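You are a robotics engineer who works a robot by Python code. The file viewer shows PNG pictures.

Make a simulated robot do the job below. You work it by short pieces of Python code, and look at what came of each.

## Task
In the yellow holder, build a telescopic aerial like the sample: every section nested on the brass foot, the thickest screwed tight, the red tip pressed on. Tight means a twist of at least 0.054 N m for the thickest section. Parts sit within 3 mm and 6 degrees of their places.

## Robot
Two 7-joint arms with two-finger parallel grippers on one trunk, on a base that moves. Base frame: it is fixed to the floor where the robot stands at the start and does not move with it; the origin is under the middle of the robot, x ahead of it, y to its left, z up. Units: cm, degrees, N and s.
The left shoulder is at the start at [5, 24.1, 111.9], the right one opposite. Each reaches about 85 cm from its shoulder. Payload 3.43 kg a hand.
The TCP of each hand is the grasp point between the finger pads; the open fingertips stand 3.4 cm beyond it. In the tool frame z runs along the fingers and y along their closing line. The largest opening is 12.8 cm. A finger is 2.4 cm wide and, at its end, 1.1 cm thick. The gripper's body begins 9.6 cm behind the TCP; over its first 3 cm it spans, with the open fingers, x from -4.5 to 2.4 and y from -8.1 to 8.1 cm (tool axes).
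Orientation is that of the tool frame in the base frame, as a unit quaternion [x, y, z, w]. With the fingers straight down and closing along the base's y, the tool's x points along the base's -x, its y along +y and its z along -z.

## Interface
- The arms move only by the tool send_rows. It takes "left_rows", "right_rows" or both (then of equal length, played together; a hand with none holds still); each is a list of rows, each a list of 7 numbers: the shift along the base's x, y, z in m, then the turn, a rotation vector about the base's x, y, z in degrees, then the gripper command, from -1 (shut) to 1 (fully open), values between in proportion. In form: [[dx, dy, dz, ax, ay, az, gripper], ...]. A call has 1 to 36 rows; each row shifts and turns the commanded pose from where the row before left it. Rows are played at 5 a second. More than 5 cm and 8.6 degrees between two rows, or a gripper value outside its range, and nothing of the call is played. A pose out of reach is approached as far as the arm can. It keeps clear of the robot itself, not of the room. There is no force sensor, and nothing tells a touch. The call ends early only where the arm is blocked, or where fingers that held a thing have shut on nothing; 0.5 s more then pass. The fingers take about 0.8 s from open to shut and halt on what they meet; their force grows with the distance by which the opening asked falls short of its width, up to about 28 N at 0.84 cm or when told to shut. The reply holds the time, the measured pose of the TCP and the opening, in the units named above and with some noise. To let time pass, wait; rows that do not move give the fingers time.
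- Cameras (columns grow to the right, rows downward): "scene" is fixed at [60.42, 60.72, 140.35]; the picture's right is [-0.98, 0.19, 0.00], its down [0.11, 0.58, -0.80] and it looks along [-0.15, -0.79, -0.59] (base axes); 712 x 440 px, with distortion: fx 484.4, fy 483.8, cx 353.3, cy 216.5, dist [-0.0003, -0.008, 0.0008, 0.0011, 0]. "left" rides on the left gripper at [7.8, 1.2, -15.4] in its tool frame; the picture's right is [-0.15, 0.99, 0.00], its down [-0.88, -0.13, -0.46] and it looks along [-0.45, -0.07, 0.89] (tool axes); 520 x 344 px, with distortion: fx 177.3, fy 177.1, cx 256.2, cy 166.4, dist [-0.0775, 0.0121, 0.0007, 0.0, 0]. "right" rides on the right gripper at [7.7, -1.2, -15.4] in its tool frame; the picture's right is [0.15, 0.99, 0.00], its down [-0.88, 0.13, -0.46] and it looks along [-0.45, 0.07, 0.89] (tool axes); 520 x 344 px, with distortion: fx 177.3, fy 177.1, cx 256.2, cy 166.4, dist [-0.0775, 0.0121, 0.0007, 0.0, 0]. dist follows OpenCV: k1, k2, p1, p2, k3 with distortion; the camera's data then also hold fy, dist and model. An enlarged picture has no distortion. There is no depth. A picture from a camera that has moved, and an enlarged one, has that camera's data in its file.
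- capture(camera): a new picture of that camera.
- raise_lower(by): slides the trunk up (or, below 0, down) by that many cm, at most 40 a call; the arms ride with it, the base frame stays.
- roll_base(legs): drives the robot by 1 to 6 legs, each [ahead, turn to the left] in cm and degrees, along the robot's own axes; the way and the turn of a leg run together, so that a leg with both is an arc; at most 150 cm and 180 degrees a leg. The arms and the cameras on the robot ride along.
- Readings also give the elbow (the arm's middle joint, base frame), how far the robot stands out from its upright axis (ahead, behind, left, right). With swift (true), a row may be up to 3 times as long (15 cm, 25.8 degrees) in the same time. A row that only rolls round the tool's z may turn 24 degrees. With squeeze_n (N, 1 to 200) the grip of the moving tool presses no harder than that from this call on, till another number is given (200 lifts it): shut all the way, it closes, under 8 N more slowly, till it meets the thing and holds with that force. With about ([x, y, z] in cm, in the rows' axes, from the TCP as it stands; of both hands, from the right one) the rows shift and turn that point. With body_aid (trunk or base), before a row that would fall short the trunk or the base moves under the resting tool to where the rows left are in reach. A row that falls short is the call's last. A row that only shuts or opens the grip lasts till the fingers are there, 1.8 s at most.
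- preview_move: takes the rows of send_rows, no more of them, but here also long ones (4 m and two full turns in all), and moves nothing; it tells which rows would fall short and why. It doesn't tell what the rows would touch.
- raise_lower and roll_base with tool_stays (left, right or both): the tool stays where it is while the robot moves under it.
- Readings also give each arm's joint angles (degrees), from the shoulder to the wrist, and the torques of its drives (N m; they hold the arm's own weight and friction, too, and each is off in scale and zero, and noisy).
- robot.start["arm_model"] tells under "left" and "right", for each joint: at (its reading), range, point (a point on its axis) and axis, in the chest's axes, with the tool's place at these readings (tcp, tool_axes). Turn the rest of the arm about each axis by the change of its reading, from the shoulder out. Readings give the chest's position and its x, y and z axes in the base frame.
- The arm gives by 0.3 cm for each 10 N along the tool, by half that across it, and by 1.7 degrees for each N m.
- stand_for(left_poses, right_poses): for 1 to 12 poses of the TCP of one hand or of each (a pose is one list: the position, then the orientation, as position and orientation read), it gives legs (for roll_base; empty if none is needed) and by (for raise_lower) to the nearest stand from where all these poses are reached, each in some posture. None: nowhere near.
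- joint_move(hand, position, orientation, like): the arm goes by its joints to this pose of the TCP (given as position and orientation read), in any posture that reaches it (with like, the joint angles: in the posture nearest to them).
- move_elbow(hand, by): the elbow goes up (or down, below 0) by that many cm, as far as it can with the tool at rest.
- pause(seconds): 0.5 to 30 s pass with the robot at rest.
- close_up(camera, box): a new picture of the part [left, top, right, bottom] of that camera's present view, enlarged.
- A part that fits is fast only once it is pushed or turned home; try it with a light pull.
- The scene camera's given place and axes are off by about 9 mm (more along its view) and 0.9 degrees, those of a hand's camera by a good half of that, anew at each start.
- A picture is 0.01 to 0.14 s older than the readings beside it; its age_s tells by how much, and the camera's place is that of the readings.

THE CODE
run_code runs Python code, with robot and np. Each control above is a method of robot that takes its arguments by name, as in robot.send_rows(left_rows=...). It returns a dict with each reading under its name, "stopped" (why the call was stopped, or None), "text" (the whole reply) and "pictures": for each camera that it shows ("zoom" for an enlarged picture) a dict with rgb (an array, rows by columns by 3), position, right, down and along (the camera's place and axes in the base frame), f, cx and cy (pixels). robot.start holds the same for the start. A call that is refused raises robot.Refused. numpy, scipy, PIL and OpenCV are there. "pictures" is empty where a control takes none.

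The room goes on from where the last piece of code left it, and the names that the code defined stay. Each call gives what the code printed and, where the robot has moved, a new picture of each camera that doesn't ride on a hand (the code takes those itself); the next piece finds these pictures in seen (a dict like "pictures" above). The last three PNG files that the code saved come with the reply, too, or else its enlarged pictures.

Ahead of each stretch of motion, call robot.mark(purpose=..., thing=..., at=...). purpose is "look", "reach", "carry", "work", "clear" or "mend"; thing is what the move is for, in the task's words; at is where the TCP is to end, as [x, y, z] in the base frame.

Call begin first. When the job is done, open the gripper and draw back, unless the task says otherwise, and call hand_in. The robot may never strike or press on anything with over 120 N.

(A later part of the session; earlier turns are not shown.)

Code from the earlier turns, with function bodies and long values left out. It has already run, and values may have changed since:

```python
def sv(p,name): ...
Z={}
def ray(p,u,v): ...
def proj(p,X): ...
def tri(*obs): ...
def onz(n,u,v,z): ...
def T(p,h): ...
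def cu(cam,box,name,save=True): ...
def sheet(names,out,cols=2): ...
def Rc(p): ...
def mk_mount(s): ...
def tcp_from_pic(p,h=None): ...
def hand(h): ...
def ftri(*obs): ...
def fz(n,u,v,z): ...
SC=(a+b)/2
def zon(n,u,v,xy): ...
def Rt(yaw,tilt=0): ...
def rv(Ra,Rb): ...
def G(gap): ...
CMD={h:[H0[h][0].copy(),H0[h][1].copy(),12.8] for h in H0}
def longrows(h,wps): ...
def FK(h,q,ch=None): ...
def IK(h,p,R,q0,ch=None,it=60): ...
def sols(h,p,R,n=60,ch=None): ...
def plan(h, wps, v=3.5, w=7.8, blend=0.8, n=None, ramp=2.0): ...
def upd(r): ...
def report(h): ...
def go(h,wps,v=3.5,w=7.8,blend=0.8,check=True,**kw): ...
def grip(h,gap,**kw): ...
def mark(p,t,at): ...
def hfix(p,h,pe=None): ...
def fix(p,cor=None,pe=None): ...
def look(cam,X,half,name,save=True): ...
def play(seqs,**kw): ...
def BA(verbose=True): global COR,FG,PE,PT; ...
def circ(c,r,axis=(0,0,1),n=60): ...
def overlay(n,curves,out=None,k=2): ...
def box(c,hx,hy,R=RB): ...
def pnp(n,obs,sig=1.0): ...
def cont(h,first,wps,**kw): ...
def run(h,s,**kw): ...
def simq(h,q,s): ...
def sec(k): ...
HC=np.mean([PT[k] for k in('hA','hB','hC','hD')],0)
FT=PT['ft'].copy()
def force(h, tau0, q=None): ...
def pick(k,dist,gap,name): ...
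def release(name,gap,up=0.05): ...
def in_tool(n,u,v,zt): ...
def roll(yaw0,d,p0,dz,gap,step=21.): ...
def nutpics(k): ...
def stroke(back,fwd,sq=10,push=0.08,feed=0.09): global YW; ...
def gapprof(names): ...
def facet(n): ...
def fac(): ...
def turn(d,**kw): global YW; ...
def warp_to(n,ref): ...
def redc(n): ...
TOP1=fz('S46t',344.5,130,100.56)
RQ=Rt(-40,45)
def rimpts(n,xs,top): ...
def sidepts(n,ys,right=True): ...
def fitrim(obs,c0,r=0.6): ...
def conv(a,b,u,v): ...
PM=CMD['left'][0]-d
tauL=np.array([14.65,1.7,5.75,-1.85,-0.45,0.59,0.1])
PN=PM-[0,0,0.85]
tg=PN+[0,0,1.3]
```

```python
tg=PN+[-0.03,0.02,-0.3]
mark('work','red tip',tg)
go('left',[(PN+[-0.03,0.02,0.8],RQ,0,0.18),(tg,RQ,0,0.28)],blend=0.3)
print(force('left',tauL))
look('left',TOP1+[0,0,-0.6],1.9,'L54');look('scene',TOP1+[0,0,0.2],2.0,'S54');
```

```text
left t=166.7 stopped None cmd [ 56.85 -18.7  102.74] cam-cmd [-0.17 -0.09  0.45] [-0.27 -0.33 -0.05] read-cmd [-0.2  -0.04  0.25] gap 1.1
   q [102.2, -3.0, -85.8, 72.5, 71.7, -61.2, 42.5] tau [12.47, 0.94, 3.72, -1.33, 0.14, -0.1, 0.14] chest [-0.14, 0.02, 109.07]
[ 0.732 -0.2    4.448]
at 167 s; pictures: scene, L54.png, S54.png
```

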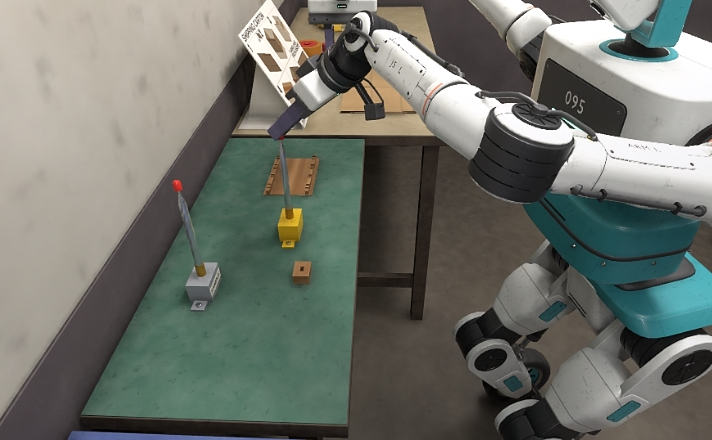

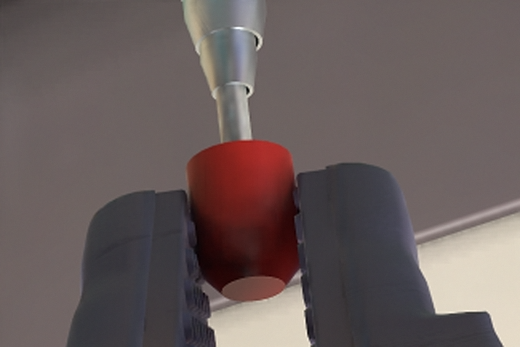

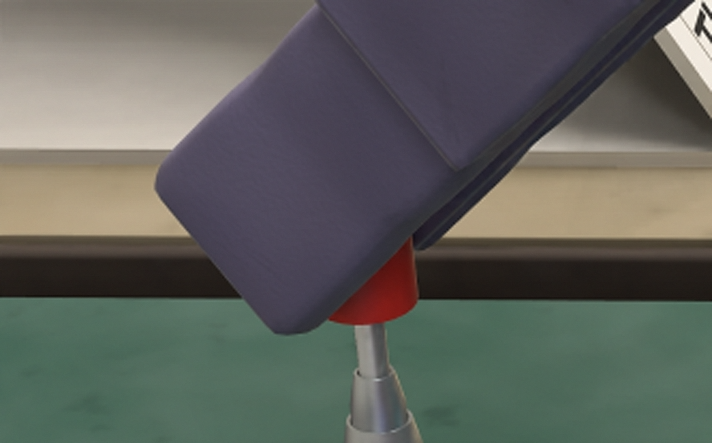

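```python
p=CMD['left'][0].copy()+[0,0,0.25]
rest=p+[-7,8,5]
mark('clear','red tip',rest)
run('left',cont('left',[(p,RQ,4.0)]*3,[(p-RQ[:,2]*3.5,RQ,4.0,1.8),(rest,Rt(-28,45),4.0)]))
look('scene',[57.95,-19.6,99.3],2.6,'S55t',0);look('scene',[SC[0],SC[1],99.3],2.6,'S55s',0);sheet(['S55t','S55s'],'a.png')
look('scene',FT+[0,0,0.6],2.0,'S55b',0);look('scene',[SC[0],SC[1],84.36],2.0,'S55sb',0);sheet(['S55b','S55sb'],'b.png')
look('left',[57.95,-19.6,99.3],2.8,'L55t');print(facet('S55b'))
```

```text
left t=169.3 stopped None cmd [ 49.85 -10.7  107.99] cam-cmd [-0.1   0.06  0.01] [-0.11  0.01 -0.03] read-cmd [-0.03  0.06  0.06] gap 4.0
   q [111.2, 8.8, -83.2, 97.2, 71.8, -76.5, 65.6] tau [12.97, 1.62, 5.76, -2.52, -0.66, 0.37, 0.14] chest [-0.1, 0.01, 109.07]
11.6
at 169 s; pictures: scene, a.png, b.png, L55t.png
```

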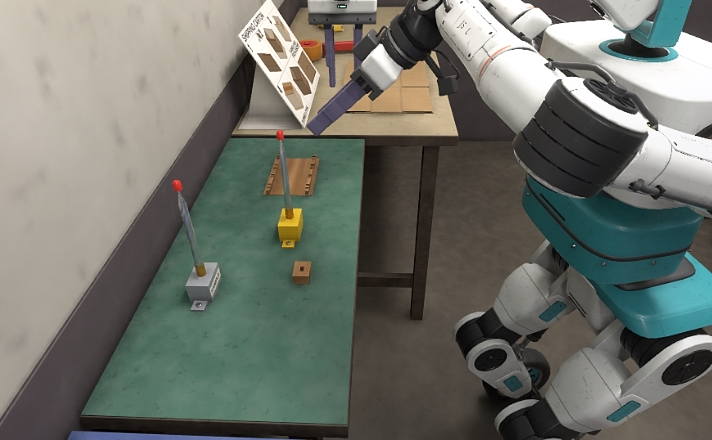

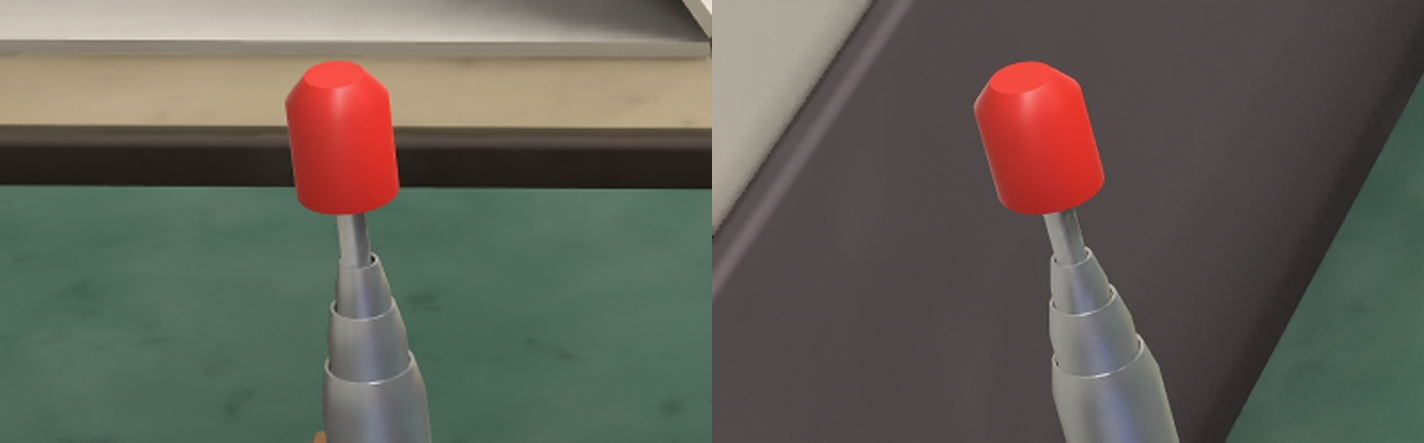

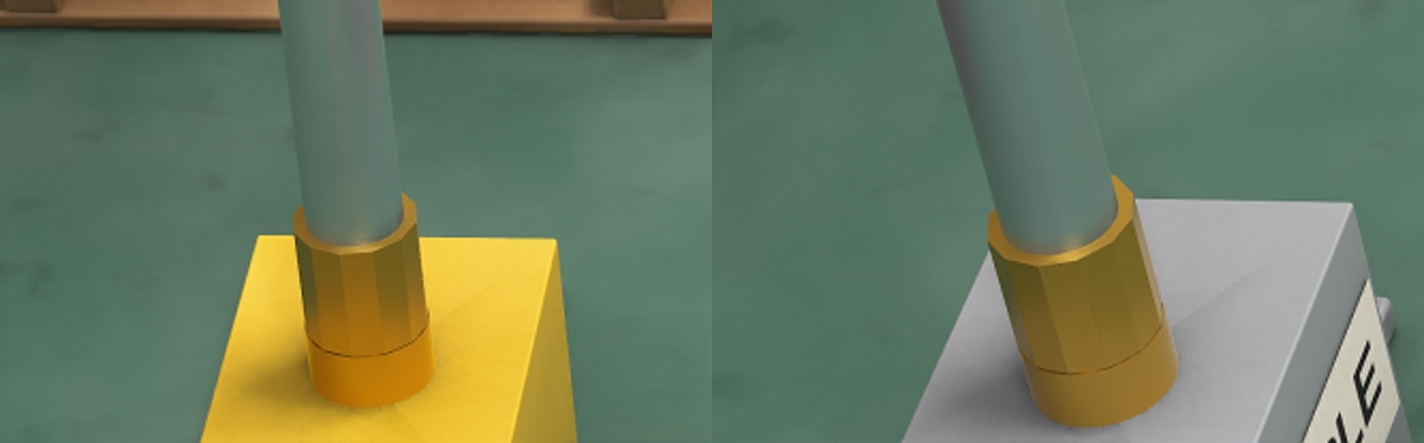

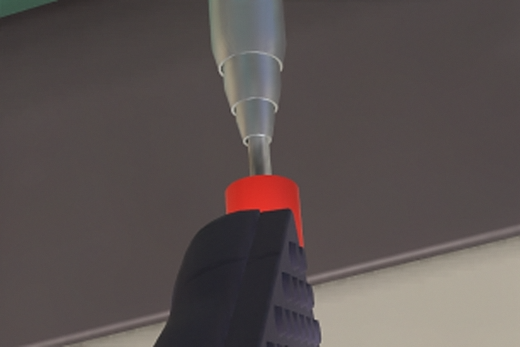

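```python
c4,e=ftri(('S55t',369.5,365),('L55t',250.5,68));print('s4 top',c4,e,'off axis',(c4-HC)[:2])
sc=PT['stop']
for nm,a,b in[('tip top',(335,74),(1022-712,77)),('s2',(358,260),(1074-712,256)),('s3',(363,307),(1082-712,299)),('s4',(369.5,365),(1097-712,354))]:
    print(nm,zon('S55t',*a,c4),zon('S55s',*b,sc))
def seam(n,xs,y0,y1):
    f=np.asarray(Z[n]['rgb']).astype(float)[...,0];out=[]
    for x in xs:
        c=f[y0:y1,x];i=np.argmin(c)+y0;w=f[i-6:i+7,x];bg=np.linspace(w[:2].mean(),w[-2:].mean(),13);out.append(((bg-w)/bg).sum())
    p=fix(n);return np.mean(out)
for n in['S32b','S33b','S34b','S35b','S36b','S37b','S41b','S55b']: print(n,round(seam(n,range(335,385),345,365)/78,4))
print('sample',round(seam('S55sb',range(345,405),360,382)/93,4))
```

```text
s4 top [ 57.978 -19.682  97.316] [0.029 0.029] off axis [ 0.013 -0.002]
tip top (np.float64(101.18), np.float64(0.01)) (np.float64(101.22), np.float64(0.01))
s2 (np.float64(98.75), np.float64(0.0)) (np.float64(98.71), np.float64(0.03))
s3 (np.float64(98.13), np.float64(0.0)) (np.float64(98.11), np.float64(0.01))
s4 (np.float64(97.35), np.float64(0.01)) (np.float64(97.31), np.float64(0.01))
S32b 0.049
S33b 0.0098
S34b 0.0085
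S35b 0.0067
S36b 0.0065
S37b 0.0059
S41b 0.0064
S55b 0.0061
sample 0.0031
at 169 s; pictures: none, as the robot has not moved
```

Request:
hand_in()

```text
Handed in.
```

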